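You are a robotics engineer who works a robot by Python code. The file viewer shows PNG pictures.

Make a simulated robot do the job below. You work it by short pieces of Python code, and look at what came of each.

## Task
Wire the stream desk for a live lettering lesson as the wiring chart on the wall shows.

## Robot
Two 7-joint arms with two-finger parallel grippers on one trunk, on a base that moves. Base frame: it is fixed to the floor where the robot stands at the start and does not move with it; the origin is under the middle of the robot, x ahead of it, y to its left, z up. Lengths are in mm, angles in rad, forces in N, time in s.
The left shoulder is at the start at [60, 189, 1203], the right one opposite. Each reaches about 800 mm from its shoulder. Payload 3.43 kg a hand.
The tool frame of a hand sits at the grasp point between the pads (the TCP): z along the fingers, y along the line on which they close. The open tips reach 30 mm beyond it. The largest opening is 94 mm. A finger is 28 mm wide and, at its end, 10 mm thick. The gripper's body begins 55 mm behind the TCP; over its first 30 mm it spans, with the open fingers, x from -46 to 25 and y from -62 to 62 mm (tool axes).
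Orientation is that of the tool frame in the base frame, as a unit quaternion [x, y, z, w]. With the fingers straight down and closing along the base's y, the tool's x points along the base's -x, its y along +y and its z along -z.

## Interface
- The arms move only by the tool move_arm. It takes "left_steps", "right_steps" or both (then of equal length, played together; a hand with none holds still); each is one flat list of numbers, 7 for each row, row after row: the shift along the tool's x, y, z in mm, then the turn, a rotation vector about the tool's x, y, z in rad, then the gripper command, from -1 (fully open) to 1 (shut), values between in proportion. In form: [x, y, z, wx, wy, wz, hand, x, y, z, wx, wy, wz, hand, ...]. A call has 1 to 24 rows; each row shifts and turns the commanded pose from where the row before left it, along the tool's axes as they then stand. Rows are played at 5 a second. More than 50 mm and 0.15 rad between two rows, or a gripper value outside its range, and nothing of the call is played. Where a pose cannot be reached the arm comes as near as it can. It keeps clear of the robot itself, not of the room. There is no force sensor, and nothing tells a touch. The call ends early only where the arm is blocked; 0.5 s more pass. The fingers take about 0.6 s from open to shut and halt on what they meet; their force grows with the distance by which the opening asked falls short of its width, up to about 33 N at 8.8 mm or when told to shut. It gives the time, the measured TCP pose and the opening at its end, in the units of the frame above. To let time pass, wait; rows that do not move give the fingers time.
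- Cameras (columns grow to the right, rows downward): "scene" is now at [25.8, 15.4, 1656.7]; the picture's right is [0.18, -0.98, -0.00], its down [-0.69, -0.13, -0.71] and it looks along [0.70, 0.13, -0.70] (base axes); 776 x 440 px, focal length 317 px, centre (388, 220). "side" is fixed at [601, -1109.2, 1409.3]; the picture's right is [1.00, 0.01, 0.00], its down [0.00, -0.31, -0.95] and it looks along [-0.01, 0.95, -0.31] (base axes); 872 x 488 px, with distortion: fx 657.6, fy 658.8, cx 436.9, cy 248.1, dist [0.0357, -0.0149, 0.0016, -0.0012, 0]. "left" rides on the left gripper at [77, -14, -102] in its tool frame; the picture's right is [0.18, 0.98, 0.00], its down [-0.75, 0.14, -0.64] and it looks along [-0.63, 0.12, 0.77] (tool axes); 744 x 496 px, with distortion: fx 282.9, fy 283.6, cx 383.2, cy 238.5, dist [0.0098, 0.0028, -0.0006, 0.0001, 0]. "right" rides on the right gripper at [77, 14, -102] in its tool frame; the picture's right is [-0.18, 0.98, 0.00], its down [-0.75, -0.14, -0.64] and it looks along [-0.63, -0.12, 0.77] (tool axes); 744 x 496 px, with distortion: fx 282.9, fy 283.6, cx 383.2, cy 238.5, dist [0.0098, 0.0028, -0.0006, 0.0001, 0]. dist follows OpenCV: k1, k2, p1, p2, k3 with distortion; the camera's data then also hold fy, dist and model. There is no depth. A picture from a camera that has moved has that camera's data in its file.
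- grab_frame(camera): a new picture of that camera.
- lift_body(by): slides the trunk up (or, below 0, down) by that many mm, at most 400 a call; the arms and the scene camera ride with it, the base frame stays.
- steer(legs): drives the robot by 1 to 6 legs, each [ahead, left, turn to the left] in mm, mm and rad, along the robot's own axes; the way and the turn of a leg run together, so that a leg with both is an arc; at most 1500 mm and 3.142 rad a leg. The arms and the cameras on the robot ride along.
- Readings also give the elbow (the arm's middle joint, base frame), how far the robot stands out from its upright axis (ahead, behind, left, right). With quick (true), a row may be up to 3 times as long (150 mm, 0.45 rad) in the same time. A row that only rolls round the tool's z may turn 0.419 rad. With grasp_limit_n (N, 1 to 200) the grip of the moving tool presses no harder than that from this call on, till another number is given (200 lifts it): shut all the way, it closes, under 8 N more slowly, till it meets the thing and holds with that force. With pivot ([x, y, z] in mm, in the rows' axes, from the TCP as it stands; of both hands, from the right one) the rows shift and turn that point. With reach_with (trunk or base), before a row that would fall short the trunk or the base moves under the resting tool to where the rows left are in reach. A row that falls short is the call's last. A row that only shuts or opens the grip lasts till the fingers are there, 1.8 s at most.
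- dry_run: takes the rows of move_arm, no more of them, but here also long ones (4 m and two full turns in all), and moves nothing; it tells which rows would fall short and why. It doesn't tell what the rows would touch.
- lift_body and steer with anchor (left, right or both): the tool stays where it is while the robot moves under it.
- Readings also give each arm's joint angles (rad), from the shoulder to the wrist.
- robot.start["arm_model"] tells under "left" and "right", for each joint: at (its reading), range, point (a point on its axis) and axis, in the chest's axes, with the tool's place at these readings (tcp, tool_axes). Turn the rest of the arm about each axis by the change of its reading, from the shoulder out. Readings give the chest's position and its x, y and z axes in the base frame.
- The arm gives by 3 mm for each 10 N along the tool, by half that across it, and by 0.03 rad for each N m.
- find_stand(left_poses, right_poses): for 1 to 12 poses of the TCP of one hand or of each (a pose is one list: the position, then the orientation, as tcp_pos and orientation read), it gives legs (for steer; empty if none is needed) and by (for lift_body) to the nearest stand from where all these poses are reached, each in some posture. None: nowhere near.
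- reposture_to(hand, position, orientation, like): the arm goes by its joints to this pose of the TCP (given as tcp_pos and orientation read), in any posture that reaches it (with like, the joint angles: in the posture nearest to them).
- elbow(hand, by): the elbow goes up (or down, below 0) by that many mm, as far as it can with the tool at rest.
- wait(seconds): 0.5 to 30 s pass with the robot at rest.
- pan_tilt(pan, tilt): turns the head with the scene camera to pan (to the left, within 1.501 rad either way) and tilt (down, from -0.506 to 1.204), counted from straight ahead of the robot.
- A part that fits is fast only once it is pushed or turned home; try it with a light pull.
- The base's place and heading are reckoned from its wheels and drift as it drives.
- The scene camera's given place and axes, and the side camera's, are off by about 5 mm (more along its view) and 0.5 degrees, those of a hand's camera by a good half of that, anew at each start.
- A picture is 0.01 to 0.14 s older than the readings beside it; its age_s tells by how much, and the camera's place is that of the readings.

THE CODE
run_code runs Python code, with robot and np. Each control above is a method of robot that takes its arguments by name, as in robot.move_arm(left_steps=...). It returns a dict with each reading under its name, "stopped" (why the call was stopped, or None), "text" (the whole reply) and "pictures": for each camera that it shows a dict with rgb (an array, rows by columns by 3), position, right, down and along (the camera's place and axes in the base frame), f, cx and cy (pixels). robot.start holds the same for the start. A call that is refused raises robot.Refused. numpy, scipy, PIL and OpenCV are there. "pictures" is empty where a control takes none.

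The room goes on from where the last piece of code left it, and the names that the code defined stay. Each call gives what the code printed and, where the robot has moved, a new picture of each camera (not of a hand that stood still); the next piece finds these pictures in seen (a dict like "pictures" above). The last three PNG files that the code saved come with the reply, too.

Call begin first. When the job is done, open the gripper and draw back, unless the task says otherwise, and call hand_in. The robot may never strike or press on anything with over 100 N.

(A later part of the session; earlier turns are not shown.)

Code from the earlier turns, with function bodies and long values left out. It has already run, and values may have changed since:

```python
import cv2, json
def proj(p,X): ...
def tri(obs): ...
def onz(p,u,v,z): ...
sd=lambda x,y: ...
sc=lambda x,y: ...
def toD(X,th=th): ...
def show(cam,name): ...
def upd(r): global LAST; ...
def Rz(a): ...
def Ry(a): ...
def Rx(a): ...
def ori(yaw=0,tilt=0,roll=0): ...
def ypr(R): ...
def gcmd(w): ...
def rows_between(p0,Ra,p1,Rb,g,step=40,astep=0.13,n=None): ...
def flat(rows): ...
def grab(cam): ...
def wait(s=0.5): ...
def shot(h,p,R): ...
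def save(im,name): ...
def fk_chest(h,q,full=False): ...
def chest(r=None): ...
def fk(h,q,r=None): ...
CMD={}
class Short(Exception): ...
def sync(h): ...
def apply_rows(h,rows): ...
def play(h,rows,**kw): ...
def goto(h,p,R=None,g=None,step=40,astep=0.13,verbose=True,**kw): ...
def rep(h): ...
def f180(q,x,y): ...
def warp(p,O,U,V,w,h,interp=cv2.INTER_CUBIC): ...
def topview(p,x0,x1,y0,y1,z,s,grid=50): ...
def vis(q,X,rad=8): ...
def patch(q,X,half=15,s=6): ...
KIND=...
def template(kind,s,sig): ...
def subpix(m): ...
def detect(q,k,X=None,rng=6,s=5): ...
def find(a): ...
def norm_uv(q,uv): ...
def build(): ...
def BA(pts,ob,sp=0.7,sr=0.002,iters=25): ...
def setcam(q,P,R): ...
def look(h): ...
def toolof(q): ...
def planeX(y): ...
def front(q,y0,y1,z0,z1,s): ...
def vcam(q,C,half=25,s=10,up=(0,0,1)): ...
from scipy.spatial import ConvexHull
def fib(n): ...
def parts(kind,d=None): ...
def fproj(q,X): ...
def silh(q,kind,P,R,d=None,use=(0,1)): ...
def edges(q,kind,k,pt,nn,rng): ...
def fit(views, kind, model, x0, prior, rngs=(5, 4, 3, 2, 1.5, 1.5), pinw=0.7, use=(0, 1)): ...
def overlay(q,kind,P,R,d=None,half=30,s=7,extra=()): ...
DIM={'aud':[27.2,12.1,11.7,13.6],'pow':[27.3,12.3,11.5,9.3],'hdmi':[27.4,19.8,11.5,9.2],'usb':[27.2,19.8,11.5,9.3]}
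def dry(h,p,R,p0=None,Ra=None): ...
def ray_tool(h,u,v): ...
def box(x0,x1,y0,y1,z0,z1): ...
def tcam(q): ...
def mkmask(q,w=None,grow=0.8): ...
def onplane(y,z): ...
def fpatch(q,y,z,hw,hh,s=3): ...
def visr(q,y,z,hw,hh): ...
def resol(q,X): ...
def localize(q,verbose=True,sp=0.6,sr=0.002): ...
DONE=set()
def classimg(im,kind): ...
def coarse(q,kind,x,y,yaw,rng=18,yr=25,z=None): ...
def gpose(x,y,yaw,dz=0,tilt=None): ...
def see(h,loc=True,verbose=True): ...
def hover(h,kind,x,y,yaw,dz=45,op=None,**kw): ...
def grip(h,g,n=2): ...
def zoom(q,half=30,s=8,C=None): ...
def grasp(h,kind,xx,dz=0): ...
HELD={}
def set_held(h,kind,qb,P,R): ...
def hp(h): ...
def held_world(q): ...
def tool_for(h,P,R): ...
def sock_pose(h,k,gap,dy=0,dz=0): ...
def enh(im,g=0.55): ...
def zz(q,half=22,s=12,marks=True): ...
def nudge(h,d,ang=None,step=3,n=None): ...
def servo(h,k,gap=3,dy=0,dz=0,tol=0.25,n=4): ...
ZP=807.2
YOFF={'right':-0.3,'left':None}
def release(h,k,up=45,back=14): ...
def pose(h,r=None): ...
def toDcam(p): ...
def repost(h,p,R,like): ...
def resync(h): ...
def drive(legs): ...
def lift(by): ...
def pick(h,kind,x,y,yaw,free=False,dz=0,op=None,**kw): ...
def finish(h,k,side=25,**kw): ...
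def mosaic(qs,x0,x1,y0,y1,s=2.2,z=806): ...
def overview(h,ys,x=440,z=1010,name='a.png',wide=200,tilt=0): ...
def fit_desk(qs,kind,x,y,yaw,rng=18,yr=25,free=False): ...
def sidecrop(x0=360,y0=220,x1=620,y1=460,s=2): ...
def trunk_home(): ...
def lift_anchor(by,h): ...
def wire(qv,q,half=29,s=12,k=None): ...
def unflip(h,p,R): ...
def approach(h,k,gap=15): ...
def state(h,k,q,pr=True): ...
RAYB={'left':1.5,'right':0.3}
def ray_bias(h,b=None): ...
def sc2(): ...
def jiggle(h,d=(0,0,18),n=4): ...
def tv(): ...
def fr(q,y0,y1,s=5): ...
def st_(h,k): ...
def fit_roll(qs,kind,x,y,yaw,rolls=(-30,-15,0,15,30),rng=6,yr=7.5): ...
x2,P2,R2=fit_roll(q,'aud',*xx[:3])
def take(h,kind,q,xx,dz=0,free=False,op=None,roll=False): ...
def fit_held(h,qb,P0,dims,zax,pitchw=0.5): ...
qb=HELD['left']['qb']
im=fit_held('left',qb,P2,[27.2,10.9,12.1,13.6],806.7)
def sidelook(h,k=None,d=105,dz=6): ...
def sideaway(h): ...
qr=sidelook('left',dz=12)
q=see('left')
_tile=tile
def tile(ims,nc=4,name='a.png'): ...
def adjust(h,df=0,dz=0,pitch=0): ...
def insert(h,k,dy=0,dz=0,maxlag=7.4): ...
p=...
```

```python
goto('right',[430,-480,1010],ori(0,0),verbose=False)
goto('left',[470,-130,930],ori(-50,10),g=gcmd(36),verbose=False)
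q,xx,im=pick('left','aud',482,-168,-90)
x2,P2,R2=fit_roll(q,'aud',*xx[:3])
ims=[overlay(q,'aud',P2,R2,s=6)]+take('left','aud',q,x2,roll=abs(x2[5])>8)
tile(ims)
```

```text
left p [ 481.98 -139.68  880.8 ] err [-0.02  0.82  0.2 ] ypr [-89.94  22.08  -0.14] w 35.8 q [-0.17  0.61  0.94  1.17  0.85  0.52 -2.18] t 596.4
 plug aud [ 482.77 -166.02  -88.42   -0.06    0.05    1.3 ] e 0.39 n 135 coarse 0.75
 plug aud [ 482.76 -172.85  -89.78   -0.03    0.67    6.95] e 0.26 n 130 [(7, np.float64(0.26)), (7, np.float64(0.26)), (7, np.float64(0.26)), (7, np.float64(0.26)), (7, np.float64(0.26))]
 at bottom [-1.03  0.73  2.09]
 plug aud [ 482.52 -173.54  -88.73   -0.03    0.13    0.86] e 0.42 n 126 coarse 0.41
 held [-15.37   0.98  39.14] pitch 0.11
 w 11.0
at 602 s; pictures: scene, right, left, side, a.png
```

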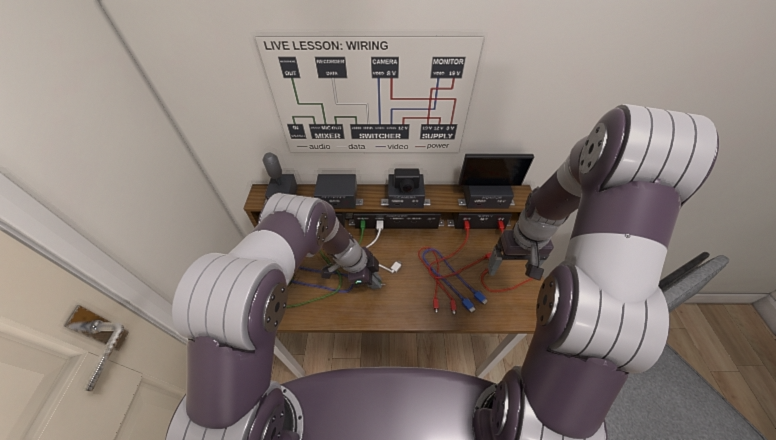

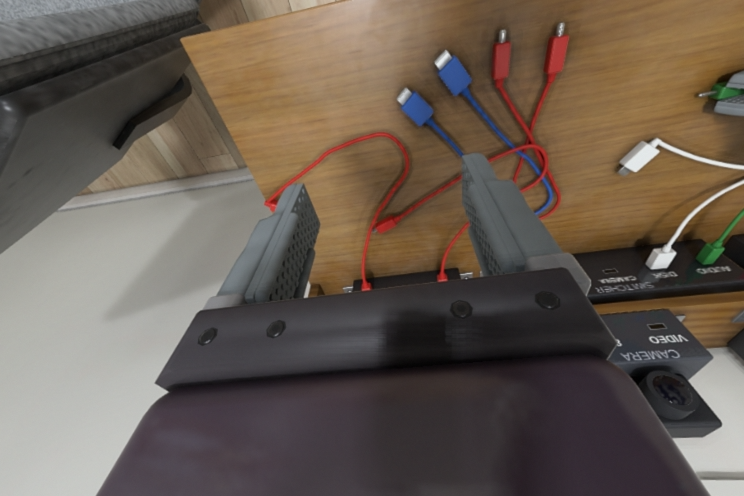

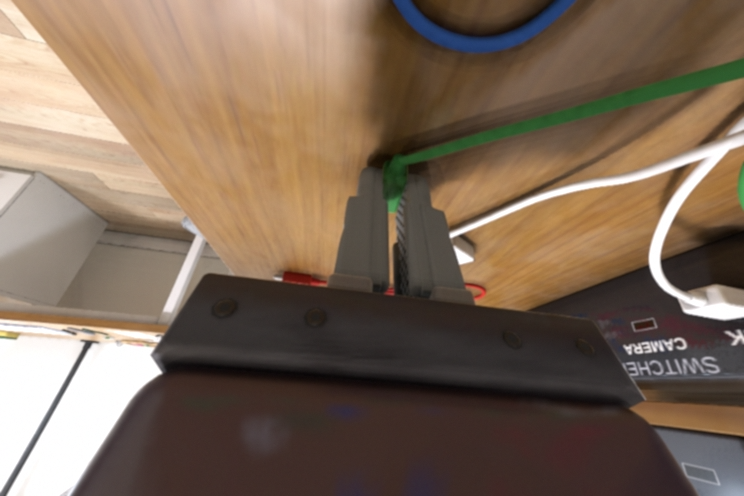

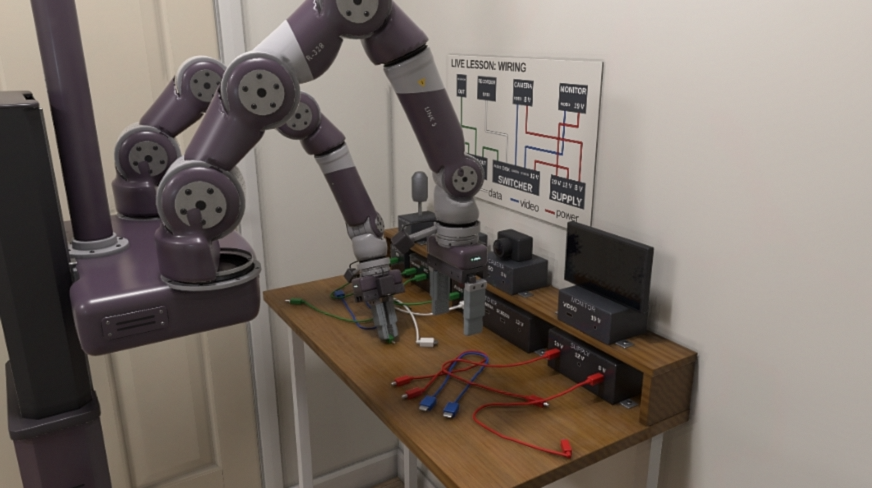

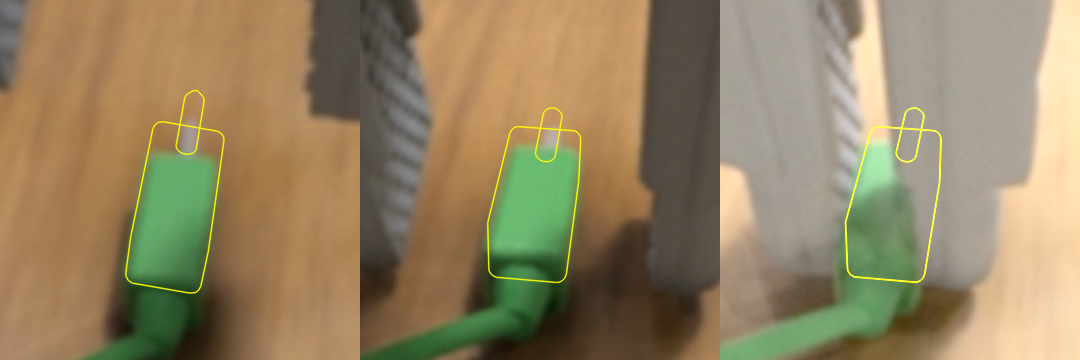

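```python
def coarse(q,kind,x,y,yaw,rng=18,yr=25,z=None):
    z=ZP if z is None else z; s=2; half=rng+32; n=int(2*half*s)+1
    c0=np.array([x,y])-13*Rz(yaw)[:2,0]
    O=np.r_[c0,z]-np.array([half,half,0]); U=np.array([1/s,0,0]);V=np.array([0,1/s,0])
    im=warp(q,O,U,V,n,n,cv2.INTER_LINEAR); mk=warp(dict(q,rgb=q['mask']),O,U,V,n,n,cv2.INTER_NEAREST)>0
    c=(classimg(im,kind)*mk).astype('f4'); best=(-1e9,)
    for a in np.arange(yaw-yr,yaw+yr+.1,2.5):
        P=np.r_[c0+13*Rz(a)[:2,0],z]
        def fill(X):
            t=np.zeros((64*s+1,64*s+1),np.uint8)
            X=X@Rz(a).T+P; d=X-q['position']; Y=(q['position']+d*((z-q['position'][2])/d[:,2:]))[:,:2]; u=(Y-c0+32)*s
            cv2.fillPoly(t,[u[ConvexHull(u).vertices].round().astype(np.int32)],1); return t
        t=fill(parts(kind)[0]); rel=cv2.dilate(fill(parts(kind)[2]),np.ones((5,5)))
        ring=(cv2.dilate(t,np.ones((9,9)))-t)*(1-rel)
        m=cv2.matchTemplate(c,(t*1.0-ring*1.0).astype('f4'),cv2.TM_CCORR); _,mx,_,(u,v)=cv2.minMaxLoc(m); mx/=t.sum()+ring.sum()
        if mx>best[0]: best=(mx,c0-half+np.array([u,v])/s+32+13*Rz(a)[:2,0],a,mx)
    return best[1][0],best[1][1],best[2],best[3]
grip('left',gcmd(34),4); HELD.pop('left')
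p,R=CMD['left']; goto('left',p+[0,7,30],step=10,verbose=False); resync('left')
q,xx,im=pick('left','aud',482.7,-166,-89,rng=8,yr=10)
ims=[im]+take('left','aud',q,xx)
tile(ims)
```

```text
left p [ 483.73 -137.72  881.7 ] err [1.51 0.78 1.1 ] ypr [-89.39  22.08   0.02] w 35.8 q [-0.17  0.6   0.95  1.16  0.85  0.51 -2.16] t 605.2
 plug aud [ 482.37 -166.92  -88.7    -0.06    0.14    1.47] e 0.38 n 133 coarse 0.89
 at bottom [ 0.34 -0.89  0.5 ]
 plug aud [ 483.21 -168.04  -87.82   -0.08    0.21    1.37] e 0.44 n 130 coarse 0.86
 held [-14.94   0.6   37.23] pitch 0.33
 w 10.6
at 611 s; pictures: scene, left, side, a.png
```

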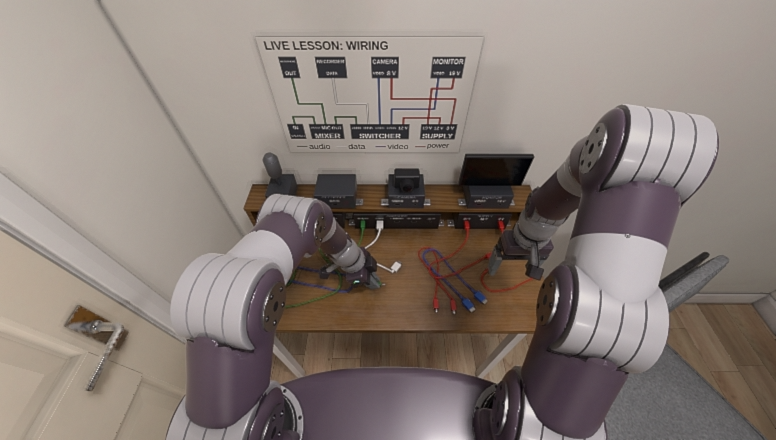

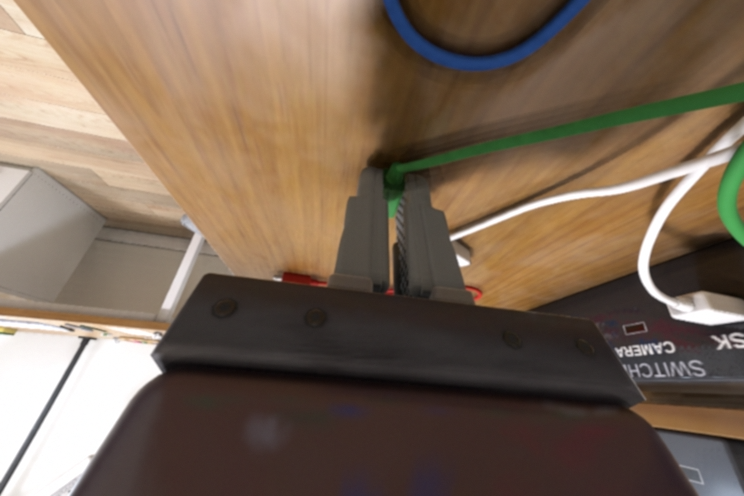

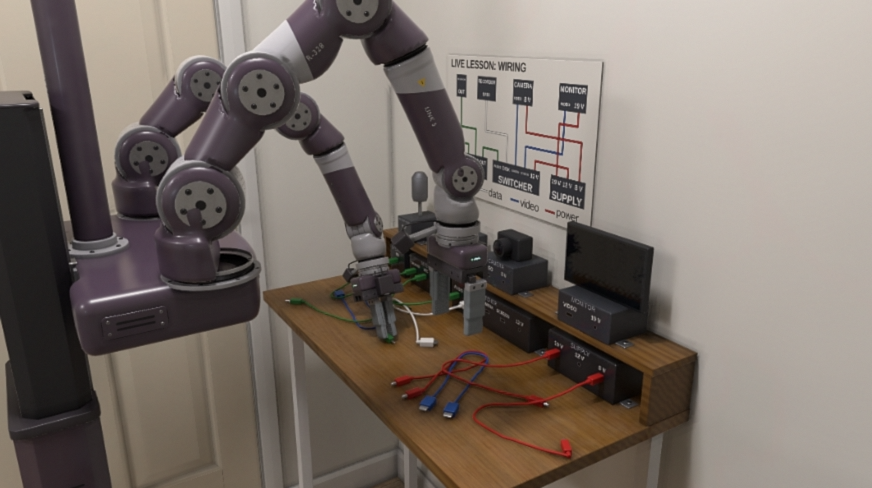

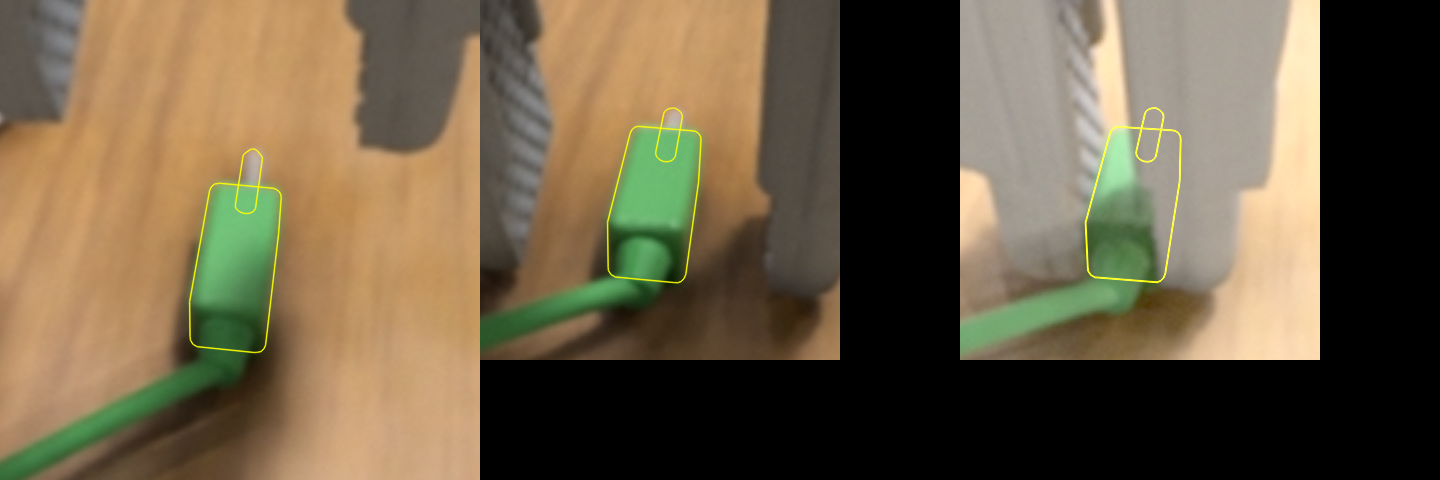

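```python
ray_bias('left',-2.5)
p,R=CMD['left']; goto('left',p+[0,0,55],step=12,verbose=False)
goto('left',[560,-40,910],ori(-20,10),step=12,verbose=False)
approach('left','MX_OUT'); q=see('left'); ims=[zz(HELD['left']['qb'],s=9)]
tile(ims+finish('left','MX_OUT'),name='b.png')
if 'MX_OUT' in DONE:
    p,R=CMD['left']; goto('left',p+[-40,0,60],ori(0,8),verbose=False)
    OV=overview('left',[10,-150],wide=170)
```

```text
left p [605.31 -14.02 885.6 ] err [ 1.79 -0.38 -0.39] ypr [-0.85  9.27 -0.18] w 10.6 q [-0.03  1.    0.33  1.22  0.    0.43  0.01] t 616.1
left p [636.22 -15.02 870.9 ] err [ 2.7  -1.38 -0.09] ypr [-0.94 21.3   0.2 ] w 10.6 q [-0.04  1.03  0.38  1.2  -0.05  0.16  0.06] t 617.4
 loc left n 25 1 dx [-0.88 -0.51 -0.17 -1.6   0.16 -1.57] res 0.11
 loc left n 25 1 dx [-0.88 -0.52 -0.17 -1.59  0.18 -1.6 ] res 0.11
 start [-3.95 -0.47 -0.35] [-0.24 -0.31  0.05] base [-1.18  2.76  0.43]
BLOCKED
 depth/lag/z 1.2/2.3/0.4 1.3/4.7/0.4 1.5/6.5/0.5 1.7/8.3/0.6 end [ 1.67 -0.3   0.55] click False
OK False
at 628 s; pictures: scene, left, side, b.png
```

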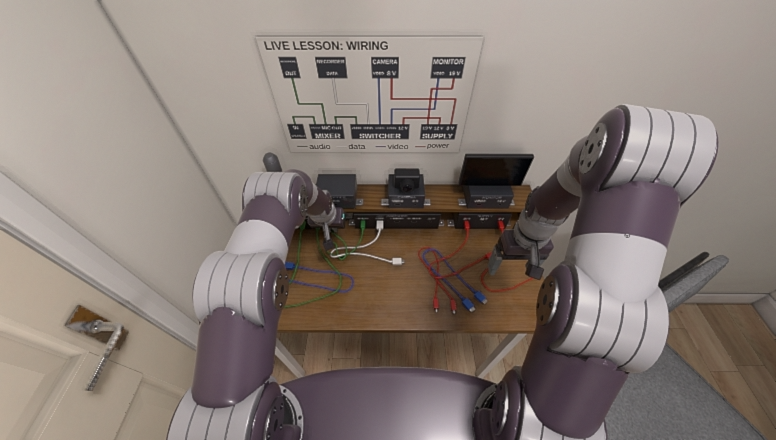

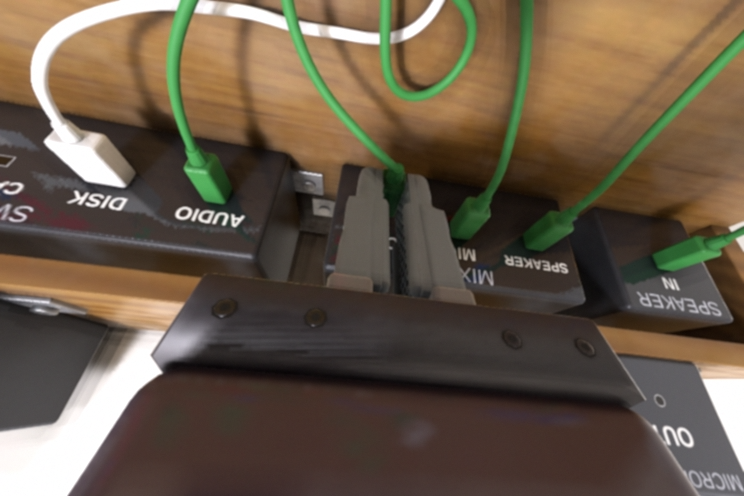

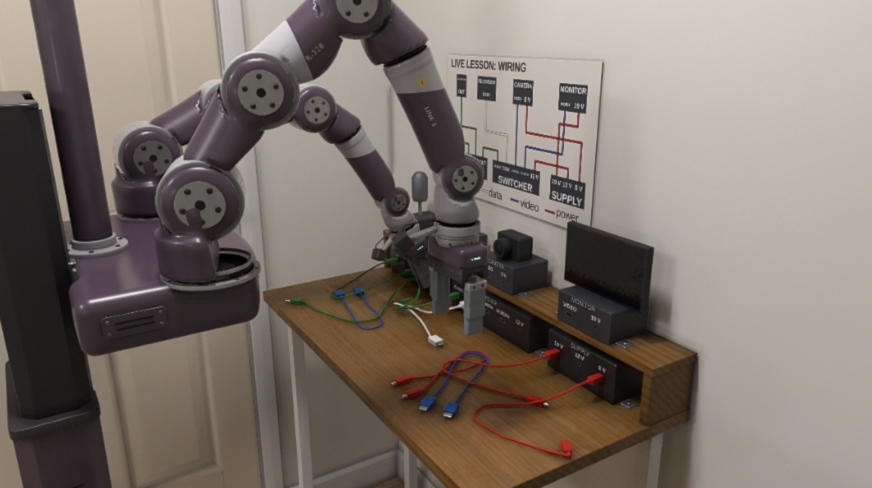

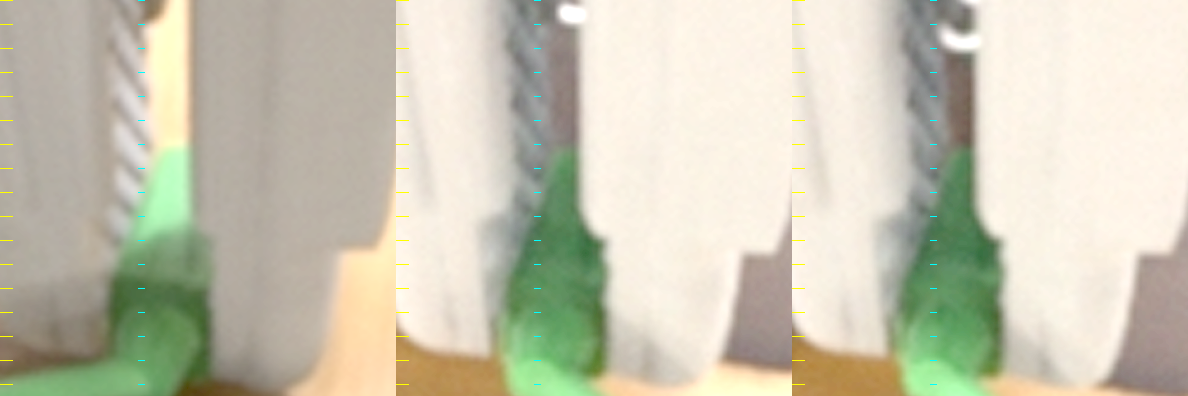

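```python
nudge('left',[-22,0,0],step=5)
qr=sidelook('left',d=108,dz=14); q=see('left'); print(state('left','MX_OUT',q))
tile([zz(q),wire(qr,q,half=32,s=12)])
```

```text
loc right n 3 0 dx [-1.04 -0.78 -0.06  0.01  0.85  0.32] res 0.32
 loc left n 20 1 dx [-0.87 -0.8  -0.33 -0.43  0.35 -2.16] res 0.07
(array([-19.71,   0.13,  -0.12]), array([-0., -0.,  0.]), array([-21.01,   2.29,   0.08]))
at 635 s; pictures: scene, right, left, side, a.png
```

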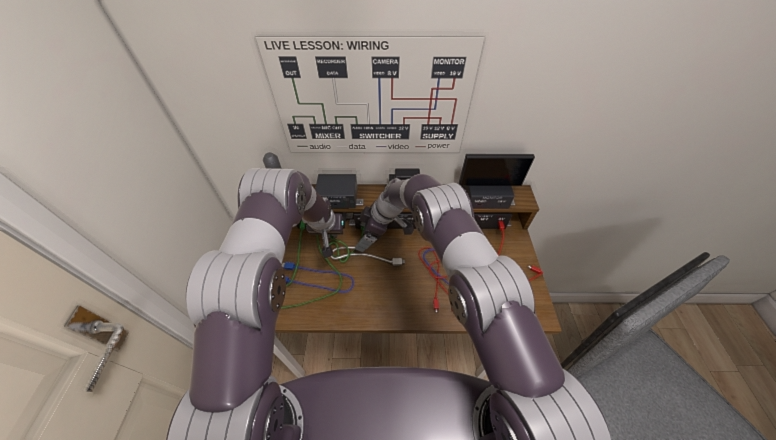

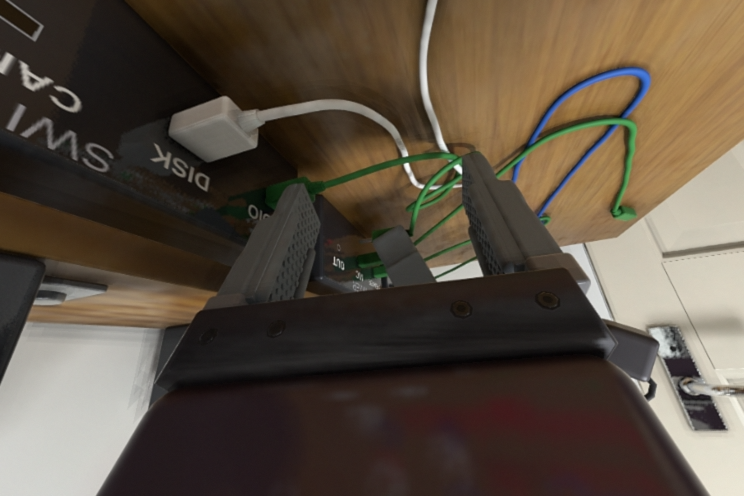

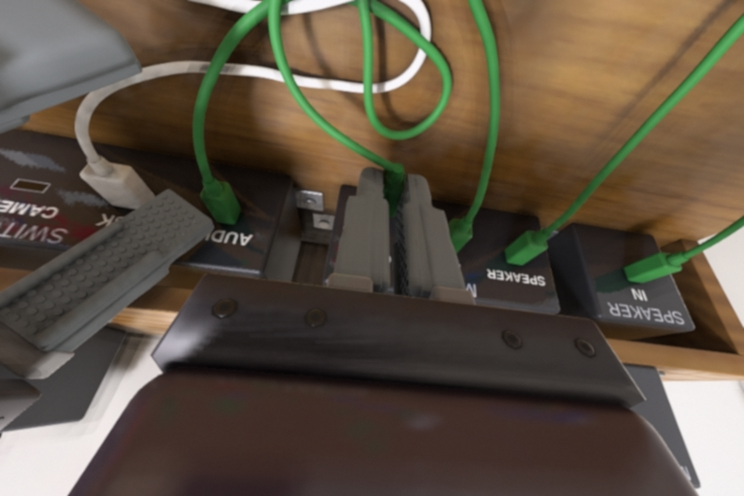

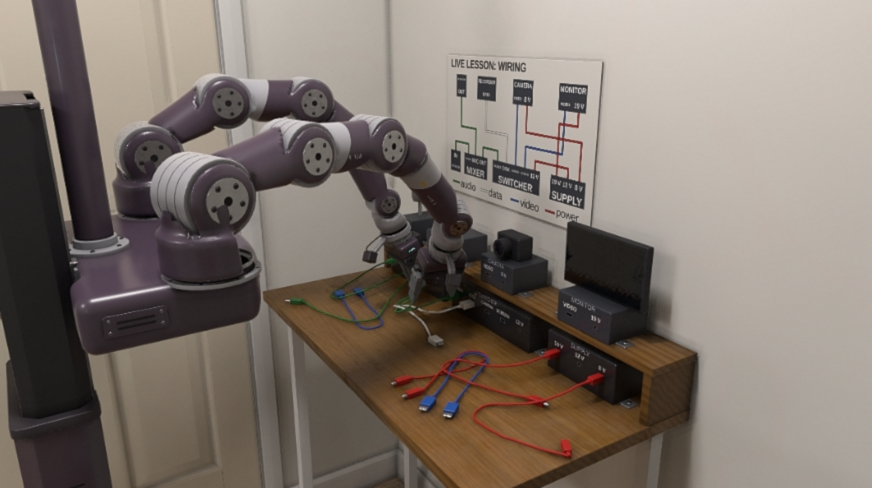

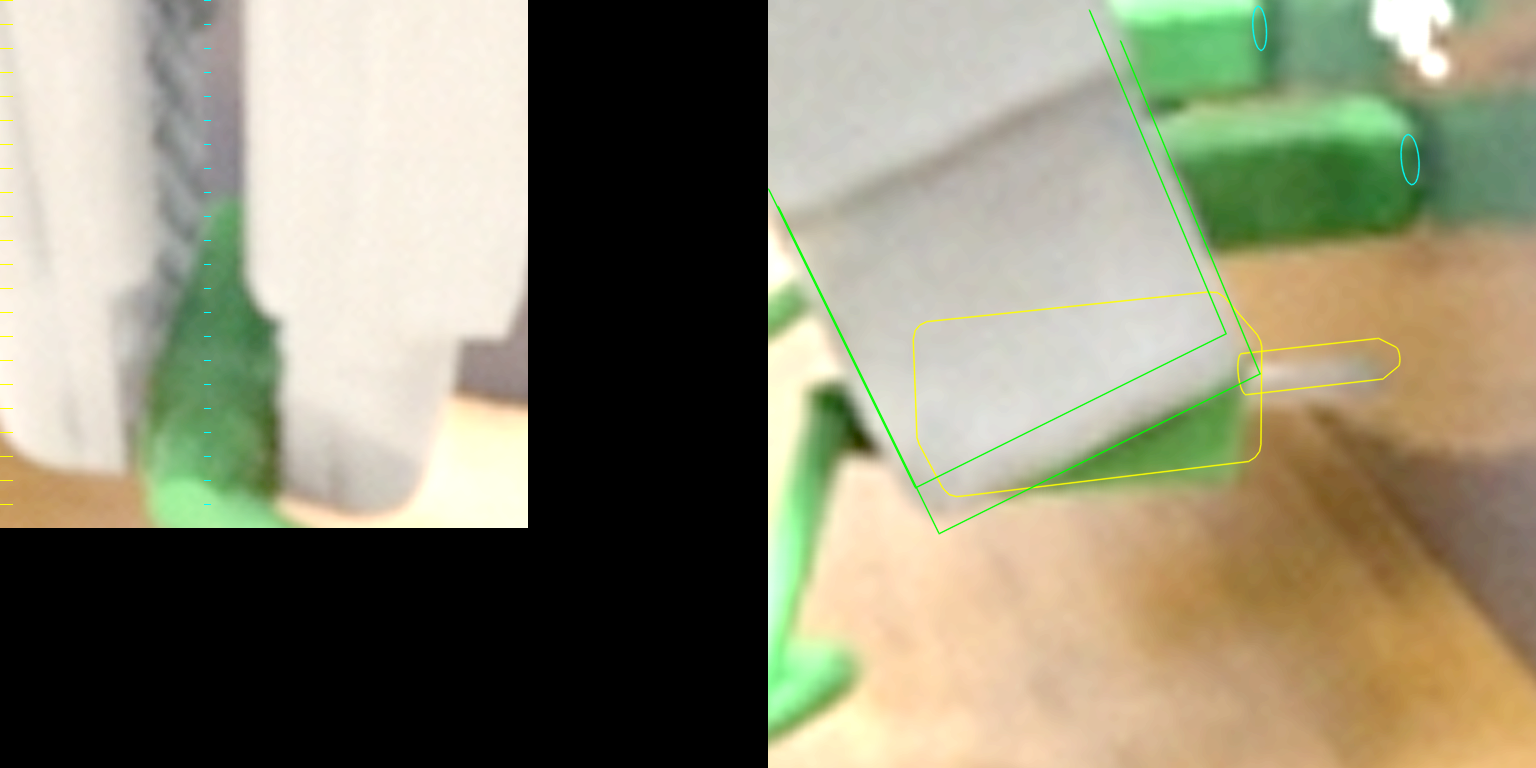

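```python
adjust('left',-1.5,-1.1,-3.5)
im0=wire(qr,q,half=26,s=10)
def insert(h,k,dy=0,dz=0,maxlag=7.4):
    Lp=DIM[KIND[k]][3]
    q,e=servo(h,k,gap=3.5,dy=dy,dz=dz,tol=0.3); _,ang,ec=state(h,k,q); base=ec-e; HELD[h]['base']=base; HELD[h]['q0']=q
    print(' start',e,np.degrees(ang),'base',base)
    nudge(h,[-e[0]+3.0,0,0],step=2); prev=None; ok=False; click=False; log=[]
    for i in range(14):
        q=see(h,verbose=False); e,ang,ec=state(h,k,q); lag=ec-e-base; log.append('%.1f/%.1f/%.1f'%(e[0],lag[0],e[2]))
        if prev is not None and e[0]-prev>2.4 and e[0]>Lp-4.5 and plag>3: click=True
        if prev is not None and (click or e[0]>Lp-1.5) and e[0]-prev<0.3 and lag[0]>4.5: ok=True;break
        if lag[0]>maxlag or (lag[0]>3.4 and e[0]<3.0 and prev is not None and e[0]-prev<0.35): print('BLOCKED'); break
        d=np.array([1.5 if click else 2.0 if lag[0]>2.0 else 2.5,0,0])
        if e[0]>2.0: d[1]=-0.7*lag[1]; d[2]=-0.6*(lag[2]+0.03*max(lag[0],0))
        prev=e[0]; plag=lag[0]; nudge(h,d,step=1.2)
    HELD[h]['q1']=q; print(' depth/lag/z',' '.join(log),'end',e,'click',click)
    if not ok:
        nudge(h,[-max(lag[0]-0.5,0),0,0],step=2); return False
    d0=e[0]; nudge(h,[-lag[0]-1.8,0,0],step=2); q=see(h,verbose=False); e,_,ec=state(h,k,q)
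    nudge(h,[2.3,0,0],step=2)
    print(' pull test: moved',round(d0-e[0],2)); return d0-e[0]<0.5
sideaway('left'); goto('right',[430,-480,1010],ori(0,0),verbose=False)
tile([im0]+finish('left','MX_OUT'),name='b.png')
if 'MX_OUT' in DONE:
    p,R=CMD['left']; goto('left',p+[-40,0,60],ori(0,8),verbose=False)
    OV=overview('left',[10,-150],wide=170)
```

```text
loc left n 25 1 dx [-1.77 -1.07  0.52 -0.9  -0.66 -1.77] res 0.08
 start [-3.26 -0.09  0.34] [-0.15 -0.01 -0.01] base [-0.98  3.55 -0.23]
 depth/lag/z 2.1/0.9/-0.1 3.2/2.3/-0.2 5.9/1.6/-0.1 6.9/3.1/-0.2 7.5/4.5/-0.2 8.5/5.5/-0.2 11.9/4.1/-0.2 12.5/5.0/-0.2 12.5/6.5/-0.2 end [12.54 -0.07 -0.23] click True
 pull test: moved 0.12
 loc left n 30 1 dx [-0.13 -0.87 -0.07 -0.78 -0.58 -2.07] res 0.06
OK True
at 667 s; pictures: scene, right, left, side, b.png, a.png
```

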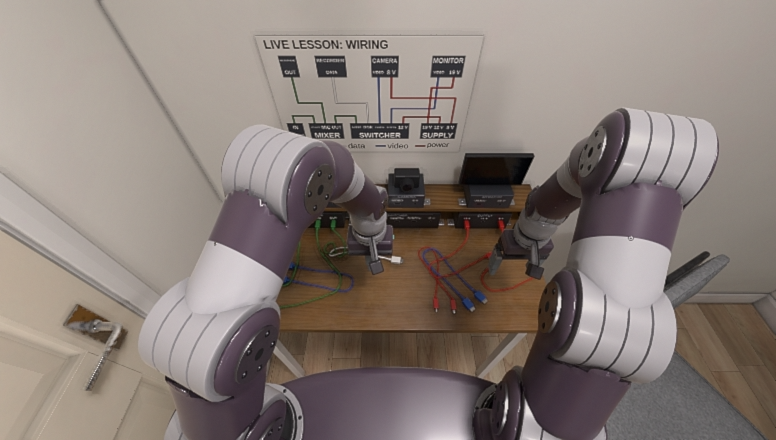

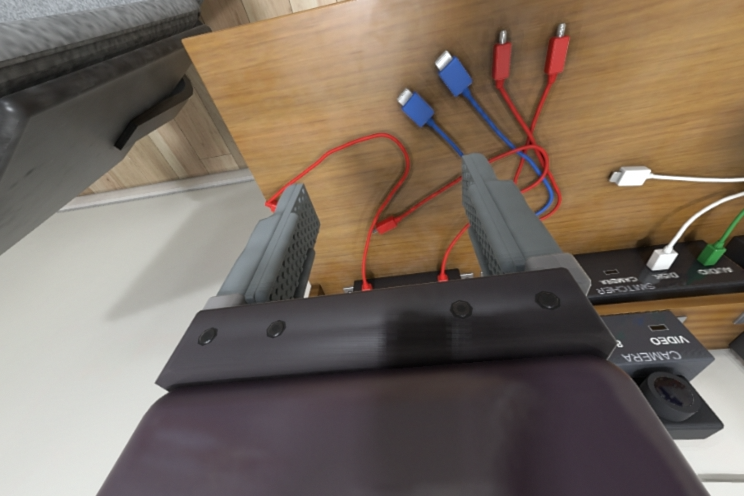

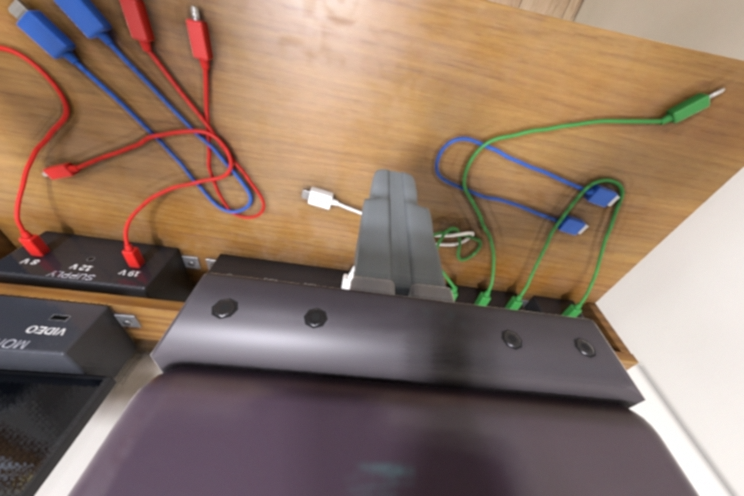

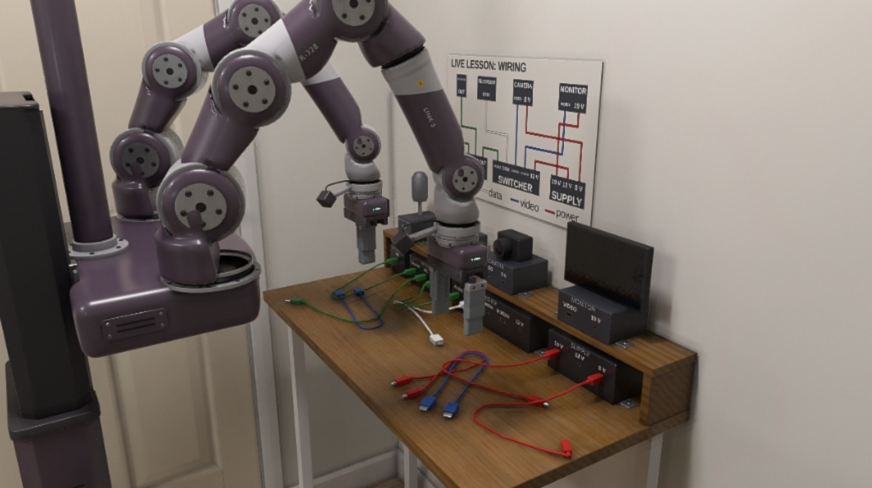

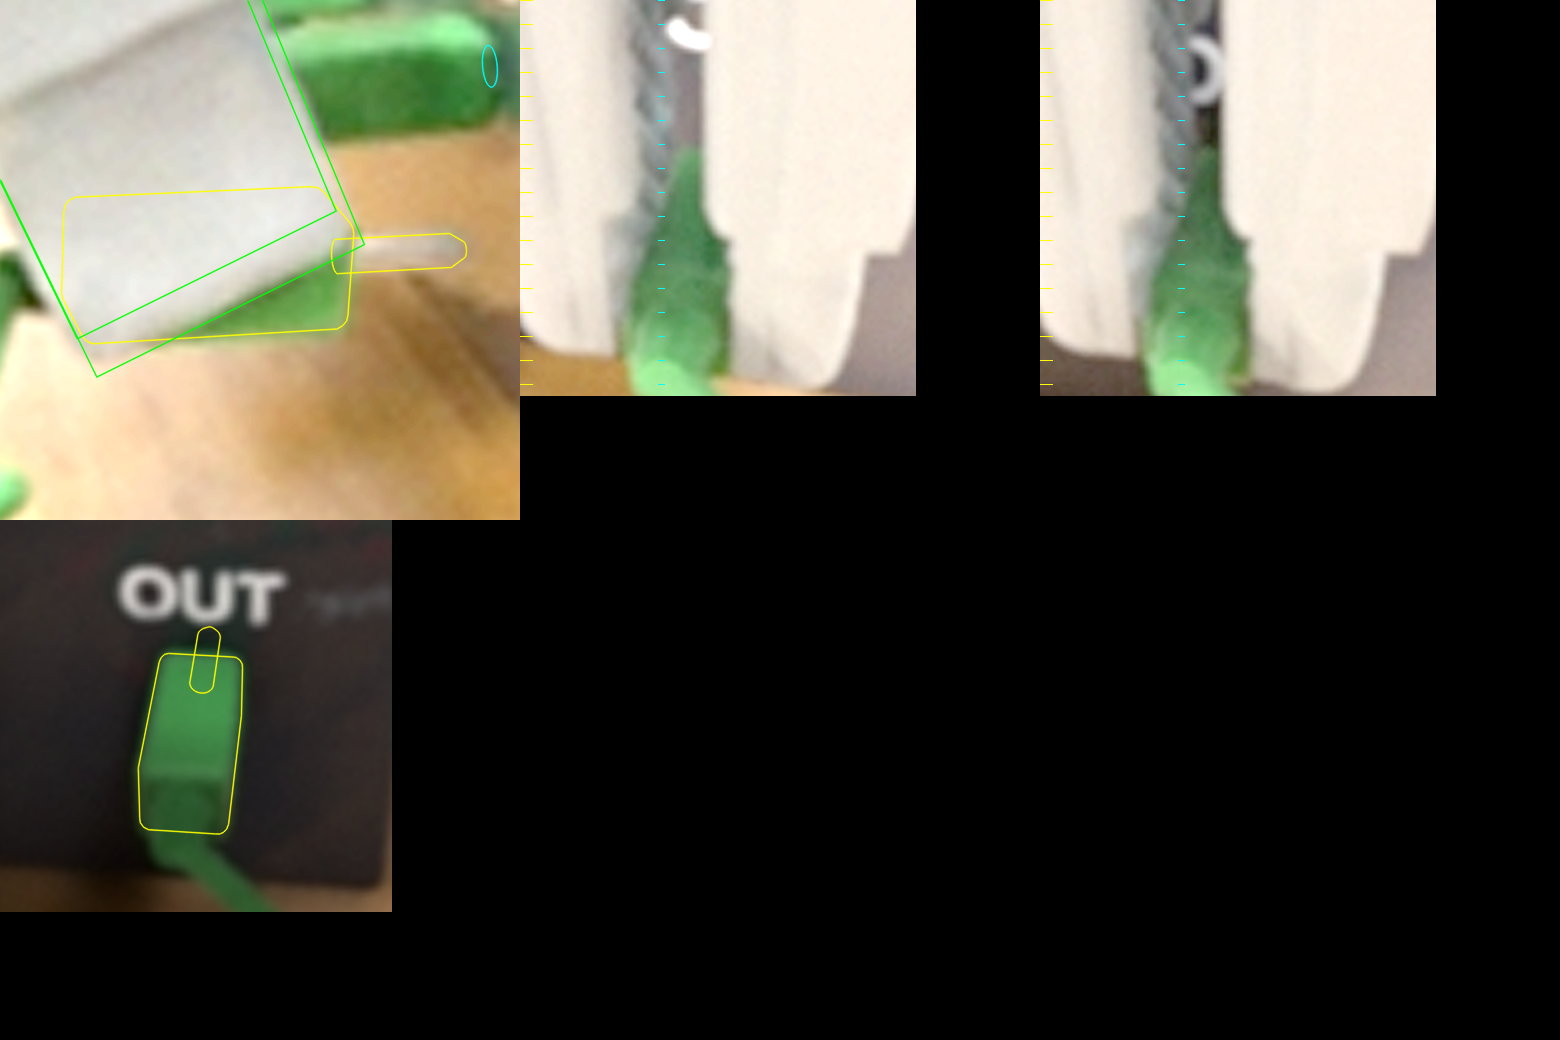

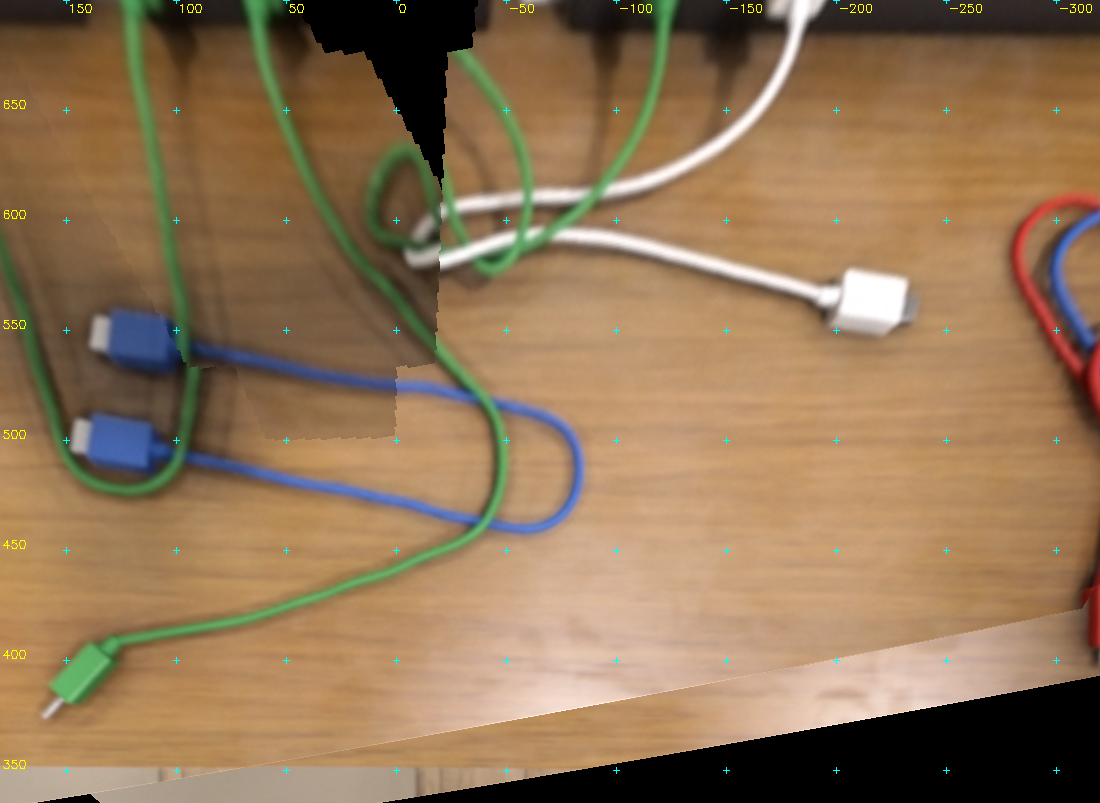

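```python
resync('left')
goto('left',[540,-180,930],ori(-55,10),g=gcmd(44),verbose=False)
q,xx,im=pick('left','usb',562,-226,-97)
x2,P2,R2=fit_roll(q,'usb',*xx[:3],rolls=(-15,0,15,90))
tile([im,overlay(q,'usb',P2,R2,half=40,s=6)])
```

```text
left p [ 564.92 -196.65  880.4 ] err [-0.43  2.06 -0.2 ] ypr [-97.13  21.98   0.26] w 44.3 q [-0.25  1.04  0.45  0.98  0.61  0.71 -1.92] t 670.3
 plug usb [ 560.31 -225.36  -99.69    0.02   -0.61   -0.08] e 0.19 n 148 coarse 0.83
 plug usb [ 560.32 -225.28  -99.65    0.02   -0.94   -0.19] e 0.19 n 148 [(0, np.float64(0.31)), (0, np.float64(0.19)), (16, np.float64(0.32)), (92, np.float64(0.51))]
at 671 s; pictures: scene, left, side, a.png
```

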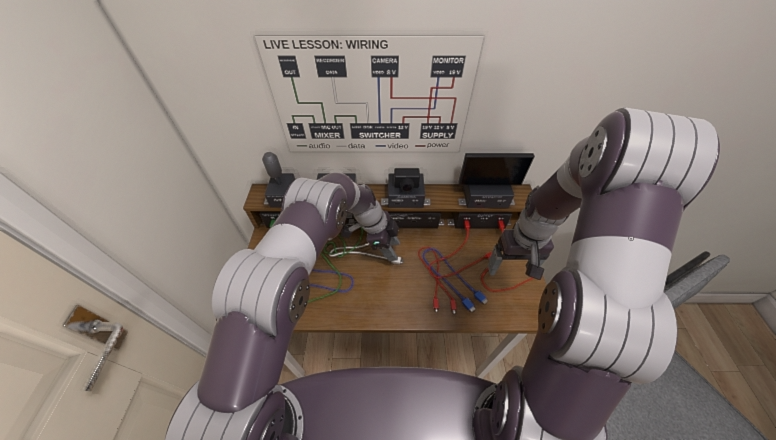

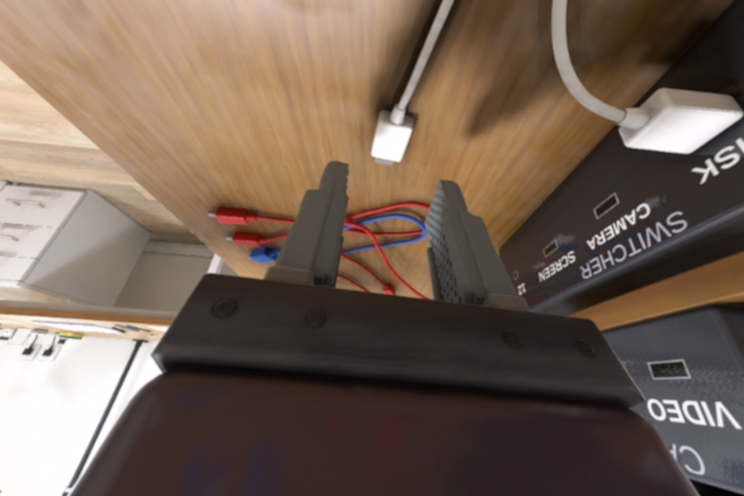

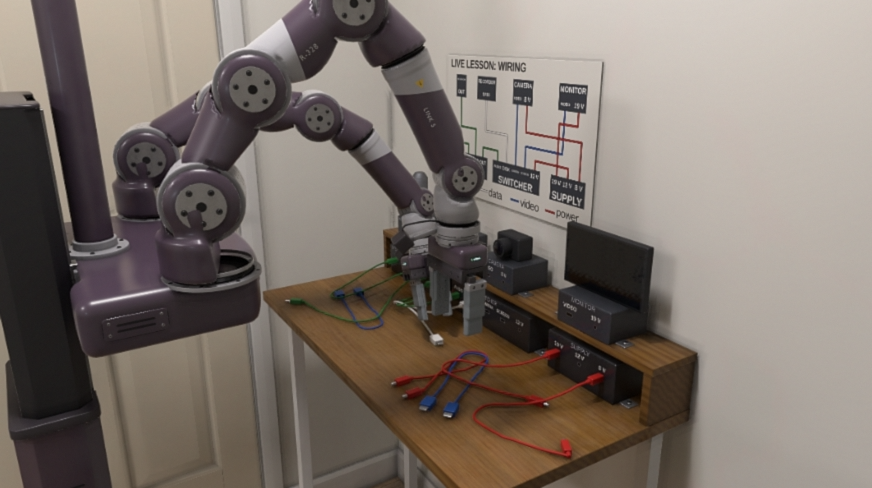

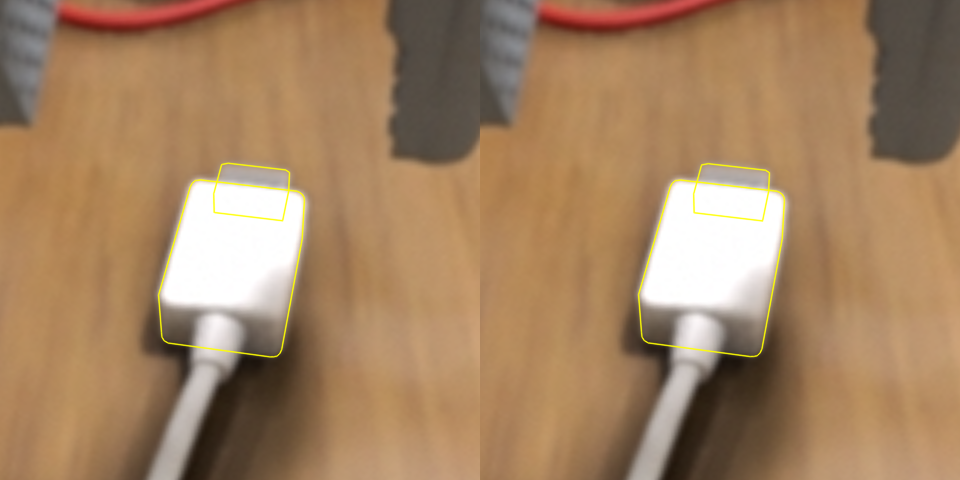

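```python
RAYB['left']=1.0
ims=take('left','usb',q,xx)
p,R=CMD['left']; goto('left',p+[0,15,60],step=12,verbose=False)
goto('left',[560,-110,945],ori(-45,12),step=12,verbose=False)
goto('left',[580,-45,960],ori(-10,10),step=12,verbose=False)
approach('left','REC',gap=25)
qr=sidelook('left',d=105,dz=0); q=see('left'); print(state('left','REC',q))
tile(ims[:1]+[zz(HELD['left']['qb'],s=9),zz(q,s=9),wire(qr,q,half=26,s=9)])
```

```text
at bottom [ 1.32  0.77 -0.24]
 plug usb [ 561.02 -224.95  -99.71    0.04   -0.89   -0.04] e 0.29 n 151 coarse 0.79
 held [-15.48  -0.51  36.51] pitch -0.76
 w 18.9
left p [596.89 -25.59 971.5 ] err [0.48 3.04 1.5 ] ypr [-0.43 10.93  0.13] w 18.9 q [-0.06  0.74  0.37  1.35 -0.03  0.49  0.07] t 681.9
left p [626.43 -25.58 956.1 ] err [0.02 3.05 1.1 ] ypr [-0.33 22.95  0.32] w 18.9 q [-0.06  0.75  0.44  1.35 -0.12  0.21  0.17] t 683.2
 loc right n 7 1 dx [-1.28 -0.69 -0.15  0.86 -1.5  -0.2 ] res 0.2
 loc left n 45 2 dx [-0.68 -0.92 -0.1   0.    2.19 -2.56] res 0.08
(array([-25.31,   2.15,   0.72]), array([ 0., -0.,  0.]), array([-25.,  -0.,  -0.]))
at 689 s; pictures: scene, right, left, side, a.png
```

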